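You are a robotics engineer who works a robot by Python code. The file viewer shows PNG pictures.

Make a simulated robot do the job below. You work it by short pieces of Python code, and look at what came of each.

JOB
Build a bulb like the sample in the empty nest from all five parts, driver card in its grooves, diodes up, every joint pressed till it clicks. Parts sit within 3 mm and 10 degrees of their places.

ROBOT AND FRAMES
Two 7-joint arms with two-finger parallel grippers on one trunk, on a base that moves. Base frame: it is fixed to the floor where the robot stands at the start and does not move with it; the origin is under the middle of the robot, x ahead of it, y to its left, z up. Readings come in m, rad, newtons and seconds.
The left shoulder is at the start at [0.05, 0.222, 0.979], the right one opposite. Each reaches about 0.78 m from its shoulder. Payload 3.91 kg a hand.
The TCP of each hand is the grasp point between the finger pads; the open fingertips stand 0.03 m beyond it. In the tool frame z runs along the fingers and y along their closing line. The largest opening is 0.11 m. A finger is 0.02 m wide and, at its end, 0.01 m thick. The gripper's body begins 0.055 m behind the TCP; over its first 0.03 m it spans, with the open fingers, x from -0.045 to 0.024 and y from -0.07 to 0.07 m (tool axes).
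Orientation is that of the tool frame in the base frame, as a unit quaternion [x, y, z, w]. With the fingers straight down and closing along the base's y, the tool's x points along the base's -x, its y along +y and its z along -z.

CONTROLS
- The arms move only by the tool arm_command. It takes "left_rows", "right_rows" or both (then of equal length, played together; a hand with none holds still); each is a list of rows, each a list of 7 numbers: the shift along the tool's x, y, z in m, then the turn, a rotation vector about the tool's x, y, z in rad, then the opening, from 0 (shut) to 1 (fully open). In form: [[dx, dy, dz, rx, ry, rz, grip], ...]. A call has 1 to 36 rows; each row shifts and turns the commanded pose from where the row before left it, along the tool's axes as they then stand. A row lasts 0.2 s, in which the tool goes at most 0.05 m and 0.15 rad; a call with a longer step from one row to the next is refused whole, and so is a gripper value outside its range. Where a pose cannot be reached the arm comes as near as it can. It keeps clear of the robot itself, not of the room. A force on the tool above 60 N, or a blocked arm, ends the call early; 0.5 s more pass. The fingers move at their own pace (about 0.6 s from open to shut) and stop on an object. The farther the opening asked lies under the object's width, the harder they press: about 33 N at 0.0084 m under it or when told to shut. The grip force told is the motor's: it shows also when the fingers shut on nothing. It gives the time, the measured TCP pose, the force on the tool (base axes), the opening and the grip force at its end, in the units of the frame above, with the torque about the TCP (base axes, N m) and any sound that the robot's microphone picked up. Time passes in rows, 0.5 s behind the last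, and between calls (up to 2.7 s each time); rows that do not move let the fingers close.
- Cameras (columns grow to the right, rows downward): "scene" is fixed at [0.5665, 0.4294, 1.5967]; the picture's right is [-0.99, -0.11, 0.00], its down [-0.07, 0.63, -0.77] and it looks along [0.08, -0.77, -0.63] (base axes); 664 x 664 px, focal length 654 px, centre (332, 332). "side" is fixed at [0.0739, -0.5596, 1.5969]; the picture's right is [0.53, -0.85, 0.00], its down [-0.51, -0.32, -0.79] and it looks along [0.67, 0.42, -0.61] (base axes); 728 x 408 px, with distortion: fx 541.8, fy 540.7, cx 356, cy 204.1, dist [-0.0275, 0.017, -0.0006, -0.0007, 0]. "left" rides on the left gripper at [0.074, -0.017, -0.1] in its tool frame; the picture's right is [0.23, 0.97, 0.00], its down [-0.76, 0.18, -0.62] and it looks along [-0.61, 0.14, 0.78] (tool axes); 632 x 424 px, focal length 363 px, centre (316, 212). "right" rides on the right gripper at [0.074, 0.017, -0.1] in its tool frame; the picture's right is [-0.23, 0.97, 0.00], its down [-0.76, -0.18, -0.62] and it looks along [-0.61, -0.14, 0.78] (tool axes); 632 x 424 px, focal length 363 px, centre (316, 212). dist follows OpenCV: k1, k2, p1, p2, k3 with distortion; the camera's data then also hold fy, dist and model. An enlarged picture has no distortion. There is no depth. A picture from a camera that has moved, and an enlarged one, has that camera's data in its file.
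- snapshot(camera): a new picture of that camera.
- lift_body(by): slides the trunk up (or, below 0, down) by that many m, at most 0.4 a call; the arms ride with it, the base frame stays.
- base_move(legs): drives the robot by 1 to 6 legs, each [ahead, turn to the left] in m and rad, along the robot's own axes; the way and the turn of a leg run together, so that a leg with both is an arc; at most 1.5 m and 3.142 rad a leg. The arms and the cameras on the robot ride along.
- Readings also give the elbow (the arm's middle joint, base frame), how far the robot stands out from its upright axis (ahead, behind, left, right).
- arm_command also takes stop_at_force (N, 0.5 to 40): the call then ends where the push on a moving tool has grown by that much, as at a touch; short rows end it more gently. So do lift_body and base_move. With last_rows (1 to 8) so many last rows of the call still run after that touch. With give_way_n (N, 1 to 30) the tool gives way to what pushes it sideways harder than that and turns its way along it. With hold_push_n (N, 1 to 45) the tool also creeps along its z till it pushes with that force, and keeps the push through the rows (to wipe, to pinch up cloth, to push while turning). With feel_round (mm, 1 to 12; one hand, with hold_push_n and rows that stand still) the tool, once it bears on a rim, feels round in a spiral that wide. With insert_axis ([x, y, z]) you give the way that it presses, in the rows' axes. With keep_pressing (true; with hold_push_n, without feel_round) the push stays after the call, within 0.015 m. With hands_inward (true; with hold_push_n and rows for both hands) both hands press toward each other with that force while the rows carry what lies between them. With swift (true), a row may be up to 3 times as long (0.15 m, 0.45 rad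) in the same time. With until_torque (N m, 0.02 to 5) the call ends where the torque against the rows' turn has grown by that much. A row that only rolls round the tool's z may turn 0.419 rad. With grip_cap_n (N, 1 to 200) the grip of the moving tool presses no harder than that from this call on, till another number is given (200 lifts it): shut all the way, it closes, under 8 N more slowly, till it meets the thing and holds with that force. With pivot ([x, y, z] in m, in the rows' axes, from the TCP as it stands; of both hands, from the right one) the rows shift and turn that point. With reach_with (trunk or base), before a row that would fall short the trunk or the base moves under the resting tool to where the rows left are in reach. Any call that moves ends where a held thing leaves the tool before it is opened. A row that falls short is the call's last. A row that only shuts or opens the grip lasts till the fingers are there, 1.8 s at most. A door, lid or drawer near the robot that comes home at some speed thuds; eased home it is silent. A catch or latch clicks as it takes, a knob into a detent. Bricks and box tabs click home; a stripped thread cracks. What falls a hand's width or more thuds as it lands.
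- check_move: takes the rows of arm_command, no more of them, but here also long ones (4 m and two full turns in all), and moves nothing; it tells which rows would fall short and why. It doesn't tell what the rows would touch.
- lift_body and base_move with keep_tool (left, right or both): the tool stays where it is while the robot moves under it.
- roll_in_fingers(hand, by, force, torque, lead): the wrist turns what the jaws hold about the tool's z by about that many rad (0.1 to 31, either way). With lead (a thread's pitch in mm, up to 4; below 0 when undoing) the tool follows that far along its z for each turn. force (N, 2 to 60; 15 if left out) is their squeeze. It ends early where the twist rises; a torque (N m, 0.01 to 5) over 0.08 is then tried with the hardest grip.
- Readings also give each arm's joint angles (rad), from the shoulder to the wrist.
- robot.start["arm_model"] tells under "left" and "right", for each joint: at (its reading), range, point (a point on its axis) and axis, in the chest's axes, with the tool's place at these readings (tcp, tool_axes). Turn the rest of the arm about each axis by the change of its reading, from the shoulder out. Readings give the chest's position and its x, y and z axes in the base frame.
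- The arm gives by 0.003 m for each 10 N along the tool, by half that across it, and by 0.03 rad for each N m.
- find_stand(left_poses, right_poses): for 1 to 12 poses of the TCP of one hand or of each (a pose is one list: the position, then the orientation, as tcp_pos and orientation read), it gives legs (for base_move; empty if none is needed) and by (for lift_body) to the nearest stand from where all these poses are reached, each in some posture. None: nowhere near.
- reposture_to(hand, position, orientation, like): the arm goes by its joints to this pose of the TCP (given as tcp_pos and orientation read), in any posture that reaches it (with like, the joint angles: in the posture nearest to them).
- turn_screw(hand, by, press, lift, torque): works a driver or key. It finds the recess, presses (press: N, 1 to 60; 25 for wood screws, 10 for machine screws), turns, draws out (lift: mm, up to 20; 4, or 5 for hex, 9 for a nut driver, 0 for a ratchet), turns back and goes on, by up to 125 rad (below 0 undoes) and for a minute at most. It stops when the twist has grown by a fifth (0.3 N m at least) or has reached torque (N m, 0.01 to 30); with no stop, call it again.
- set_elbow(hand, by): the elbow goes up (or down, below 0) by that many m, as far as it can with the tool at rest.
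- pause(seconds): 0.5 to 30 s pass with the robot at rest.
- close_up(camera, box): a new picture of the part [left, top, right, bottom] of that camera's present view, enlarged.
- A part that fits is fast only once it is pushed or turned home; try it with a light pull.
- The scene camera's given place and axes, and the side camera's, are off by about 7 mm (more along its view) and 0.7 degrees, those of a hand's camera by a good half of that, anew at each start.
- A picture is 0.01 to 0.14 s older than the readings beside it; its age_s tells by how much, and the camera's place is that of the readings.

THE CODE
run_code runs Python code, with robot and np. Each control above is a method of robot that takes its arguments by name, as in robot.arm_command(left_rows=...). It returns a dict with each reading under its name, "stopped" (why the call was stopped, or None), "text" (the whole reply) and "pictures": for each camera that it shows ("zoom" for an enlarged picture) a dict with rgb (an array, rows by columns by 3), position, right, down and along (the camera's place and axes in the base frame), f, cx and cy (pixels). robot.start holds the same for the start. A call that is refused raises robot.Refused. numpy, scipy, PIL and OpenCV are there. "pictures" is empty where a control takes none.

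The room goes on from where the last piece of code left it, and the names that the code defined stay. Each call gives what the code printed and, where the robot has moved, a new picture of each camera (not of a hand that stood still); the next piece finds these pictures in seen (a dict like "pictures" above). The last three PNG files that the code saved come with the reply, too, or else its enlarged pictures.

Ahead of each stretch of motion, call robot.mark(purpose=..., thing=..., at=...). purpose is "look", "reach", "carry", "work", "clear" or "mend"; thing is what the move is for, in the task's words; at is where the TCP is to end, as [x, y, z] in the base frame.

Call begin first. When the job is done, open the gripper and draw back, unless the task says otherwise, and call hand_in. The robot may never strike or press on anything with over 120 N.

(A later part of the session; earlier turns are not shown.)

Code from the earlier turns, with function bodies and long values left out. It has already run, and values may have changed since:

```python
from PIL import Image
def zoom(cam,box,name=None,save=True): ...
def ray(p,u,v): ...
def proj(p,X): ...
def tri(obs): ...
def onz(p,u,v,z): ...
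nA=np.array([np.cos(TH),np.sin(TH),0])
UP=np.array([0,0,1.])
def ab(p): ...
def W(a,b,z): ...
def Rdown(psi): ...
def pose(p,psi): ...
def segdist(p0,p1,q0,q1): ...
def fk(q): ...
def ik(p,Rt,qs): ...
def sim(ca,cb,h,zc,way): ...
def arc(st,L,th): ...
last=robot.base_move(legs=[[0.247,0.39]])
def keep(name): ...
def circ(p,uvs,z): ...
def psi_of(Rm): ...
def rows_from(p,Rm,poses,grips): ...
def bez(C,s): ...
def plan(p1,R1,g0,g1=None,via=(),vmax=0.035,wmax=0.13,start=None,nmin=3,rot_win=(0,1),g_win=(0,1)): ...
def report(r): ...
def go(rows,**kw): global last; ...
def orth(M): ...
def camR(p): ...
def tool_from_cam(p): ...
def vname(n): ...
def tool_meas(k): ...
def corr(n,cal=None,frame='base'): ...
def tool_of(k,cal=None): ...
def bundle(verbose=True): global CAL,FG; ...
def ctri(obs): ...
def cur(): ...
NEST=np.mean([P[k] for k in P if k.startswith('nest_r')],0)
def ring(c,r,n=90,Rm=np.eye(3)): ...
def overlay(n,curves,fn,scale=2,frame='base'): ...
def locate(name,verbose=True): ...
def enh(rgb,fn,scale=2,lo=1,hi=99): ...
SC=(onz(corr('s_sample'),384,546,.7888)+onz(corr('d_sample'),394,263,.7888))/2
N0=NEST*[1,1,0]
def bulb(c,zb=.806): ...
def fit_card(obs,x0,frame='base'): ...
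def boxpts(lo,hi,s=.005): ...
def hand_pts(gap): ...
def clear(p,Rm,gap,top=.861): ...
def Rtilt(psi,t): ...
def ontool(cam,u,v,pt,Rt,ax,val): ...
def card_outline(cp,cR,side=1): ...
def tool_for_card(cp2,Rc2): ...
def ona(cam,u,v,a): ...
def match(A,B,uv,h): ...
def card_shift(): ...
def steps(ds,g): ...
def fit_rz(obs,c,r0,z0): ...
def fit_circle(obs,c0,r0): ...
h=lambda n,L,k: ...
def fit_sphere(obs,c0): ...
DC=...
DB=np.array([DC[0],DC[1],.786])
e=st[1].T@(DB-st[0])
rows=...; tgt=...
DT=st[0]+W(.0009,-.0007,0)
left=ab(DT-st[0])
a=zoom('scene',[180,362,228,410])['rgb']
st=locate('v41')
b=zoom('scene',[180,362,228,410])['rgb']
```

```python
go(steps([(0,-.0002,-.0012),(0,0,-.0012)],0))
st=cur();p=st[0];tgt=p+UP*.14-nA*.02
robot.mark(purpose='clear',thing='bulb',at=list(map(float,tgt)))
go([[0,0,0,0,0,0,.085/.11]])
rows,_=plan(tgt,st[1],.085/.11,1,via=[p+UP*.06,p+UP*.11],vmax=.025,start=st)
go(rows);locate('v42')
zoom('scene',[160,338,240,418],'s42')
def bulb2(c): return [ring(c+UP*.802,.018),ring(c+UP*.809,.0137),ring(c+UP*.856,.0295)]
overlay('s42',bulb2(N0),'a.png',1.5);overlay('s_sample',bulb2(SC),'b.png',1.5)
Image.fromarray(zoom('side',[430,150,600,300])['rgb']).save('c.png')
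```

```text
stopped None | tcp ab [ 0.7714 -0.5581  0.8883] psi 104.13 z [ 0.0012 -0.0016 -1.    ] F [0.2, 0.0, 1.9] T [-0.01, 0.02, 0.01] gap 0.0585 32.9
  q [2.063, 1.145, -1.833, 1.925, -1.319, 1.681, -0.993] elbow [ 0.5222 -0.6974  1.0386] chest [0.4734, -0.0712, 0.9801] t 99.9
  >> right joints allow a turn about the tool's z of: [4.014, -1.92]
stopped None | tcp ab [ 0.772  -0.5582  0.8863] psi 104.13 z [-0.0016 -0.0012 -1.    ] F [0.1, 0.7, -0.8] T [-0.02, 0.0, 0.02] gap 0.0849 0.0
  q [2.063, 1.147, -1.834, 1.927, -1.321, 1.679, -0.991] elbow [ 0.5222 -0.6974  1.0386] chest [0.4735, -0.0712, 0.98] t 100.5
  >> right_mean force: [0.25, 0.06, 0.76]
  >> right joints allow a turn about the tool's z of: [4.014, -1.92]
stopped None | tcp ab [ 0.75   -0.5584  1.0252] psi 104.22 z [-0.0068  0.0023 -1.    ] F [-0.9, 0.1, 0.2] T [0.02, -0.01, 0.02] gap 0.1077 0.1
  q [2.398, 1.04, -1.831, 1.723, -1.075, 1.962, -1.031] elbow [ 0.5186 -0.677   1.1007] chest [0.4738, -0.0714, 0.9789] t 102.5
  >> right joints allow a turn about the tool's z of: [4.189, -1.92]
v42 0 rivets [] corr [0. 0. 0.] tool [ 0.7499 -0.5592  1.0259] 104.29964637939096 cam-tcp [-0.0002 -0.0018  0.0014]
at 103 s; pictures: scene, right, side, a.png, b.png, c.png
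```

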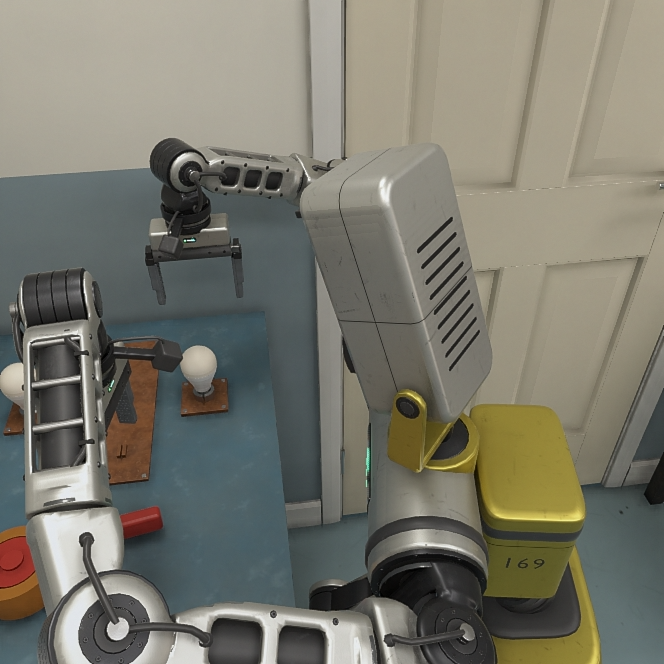

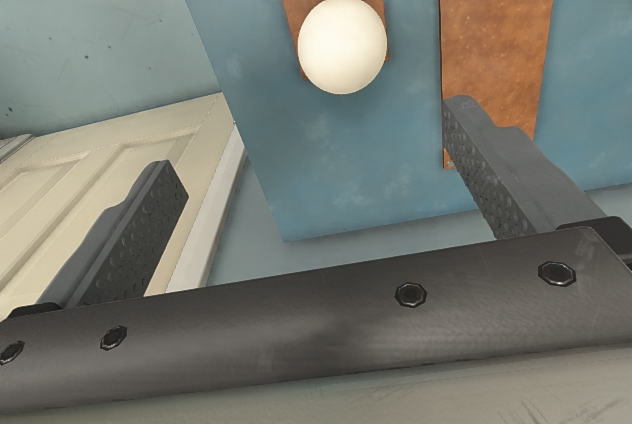

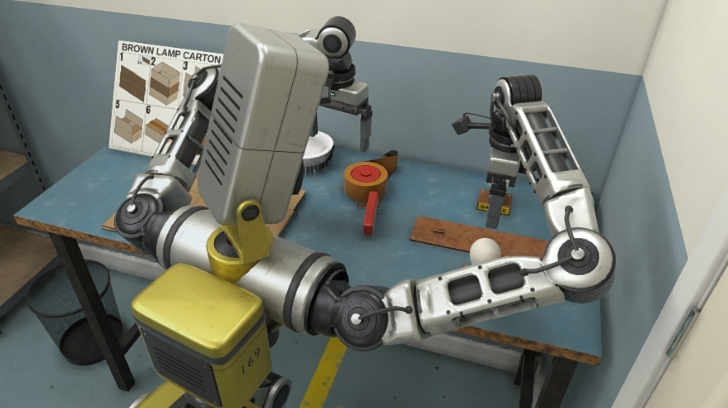

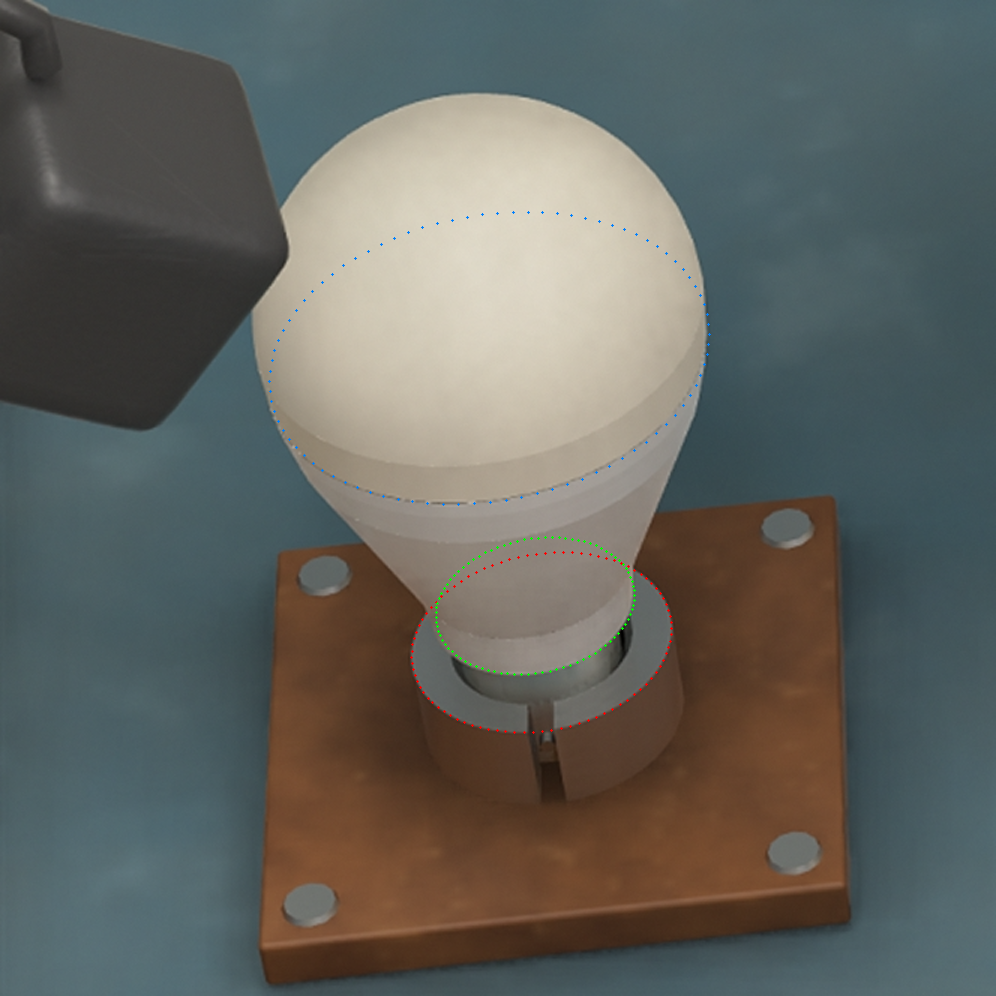

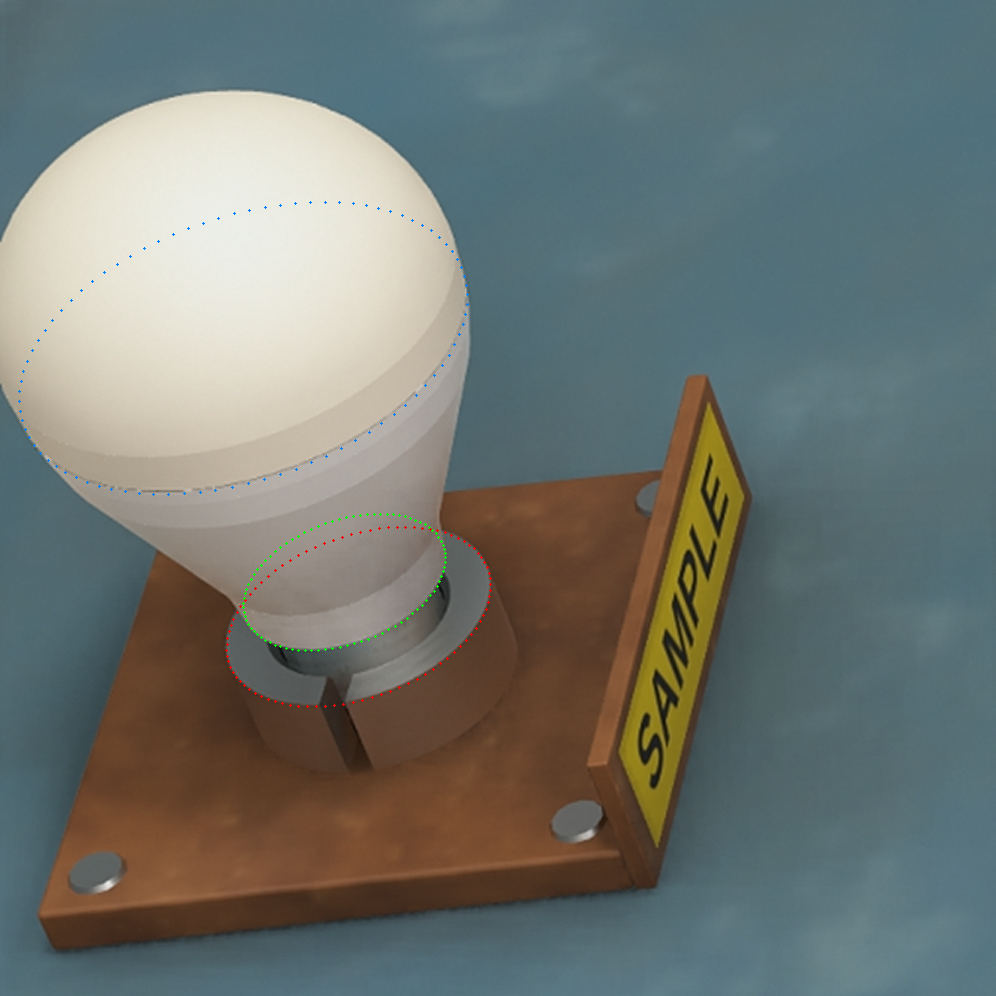

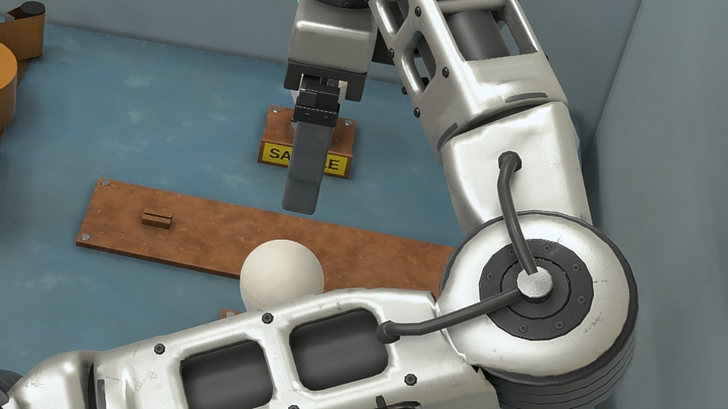

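Request:
hand_in()

```text
Handed in.
```

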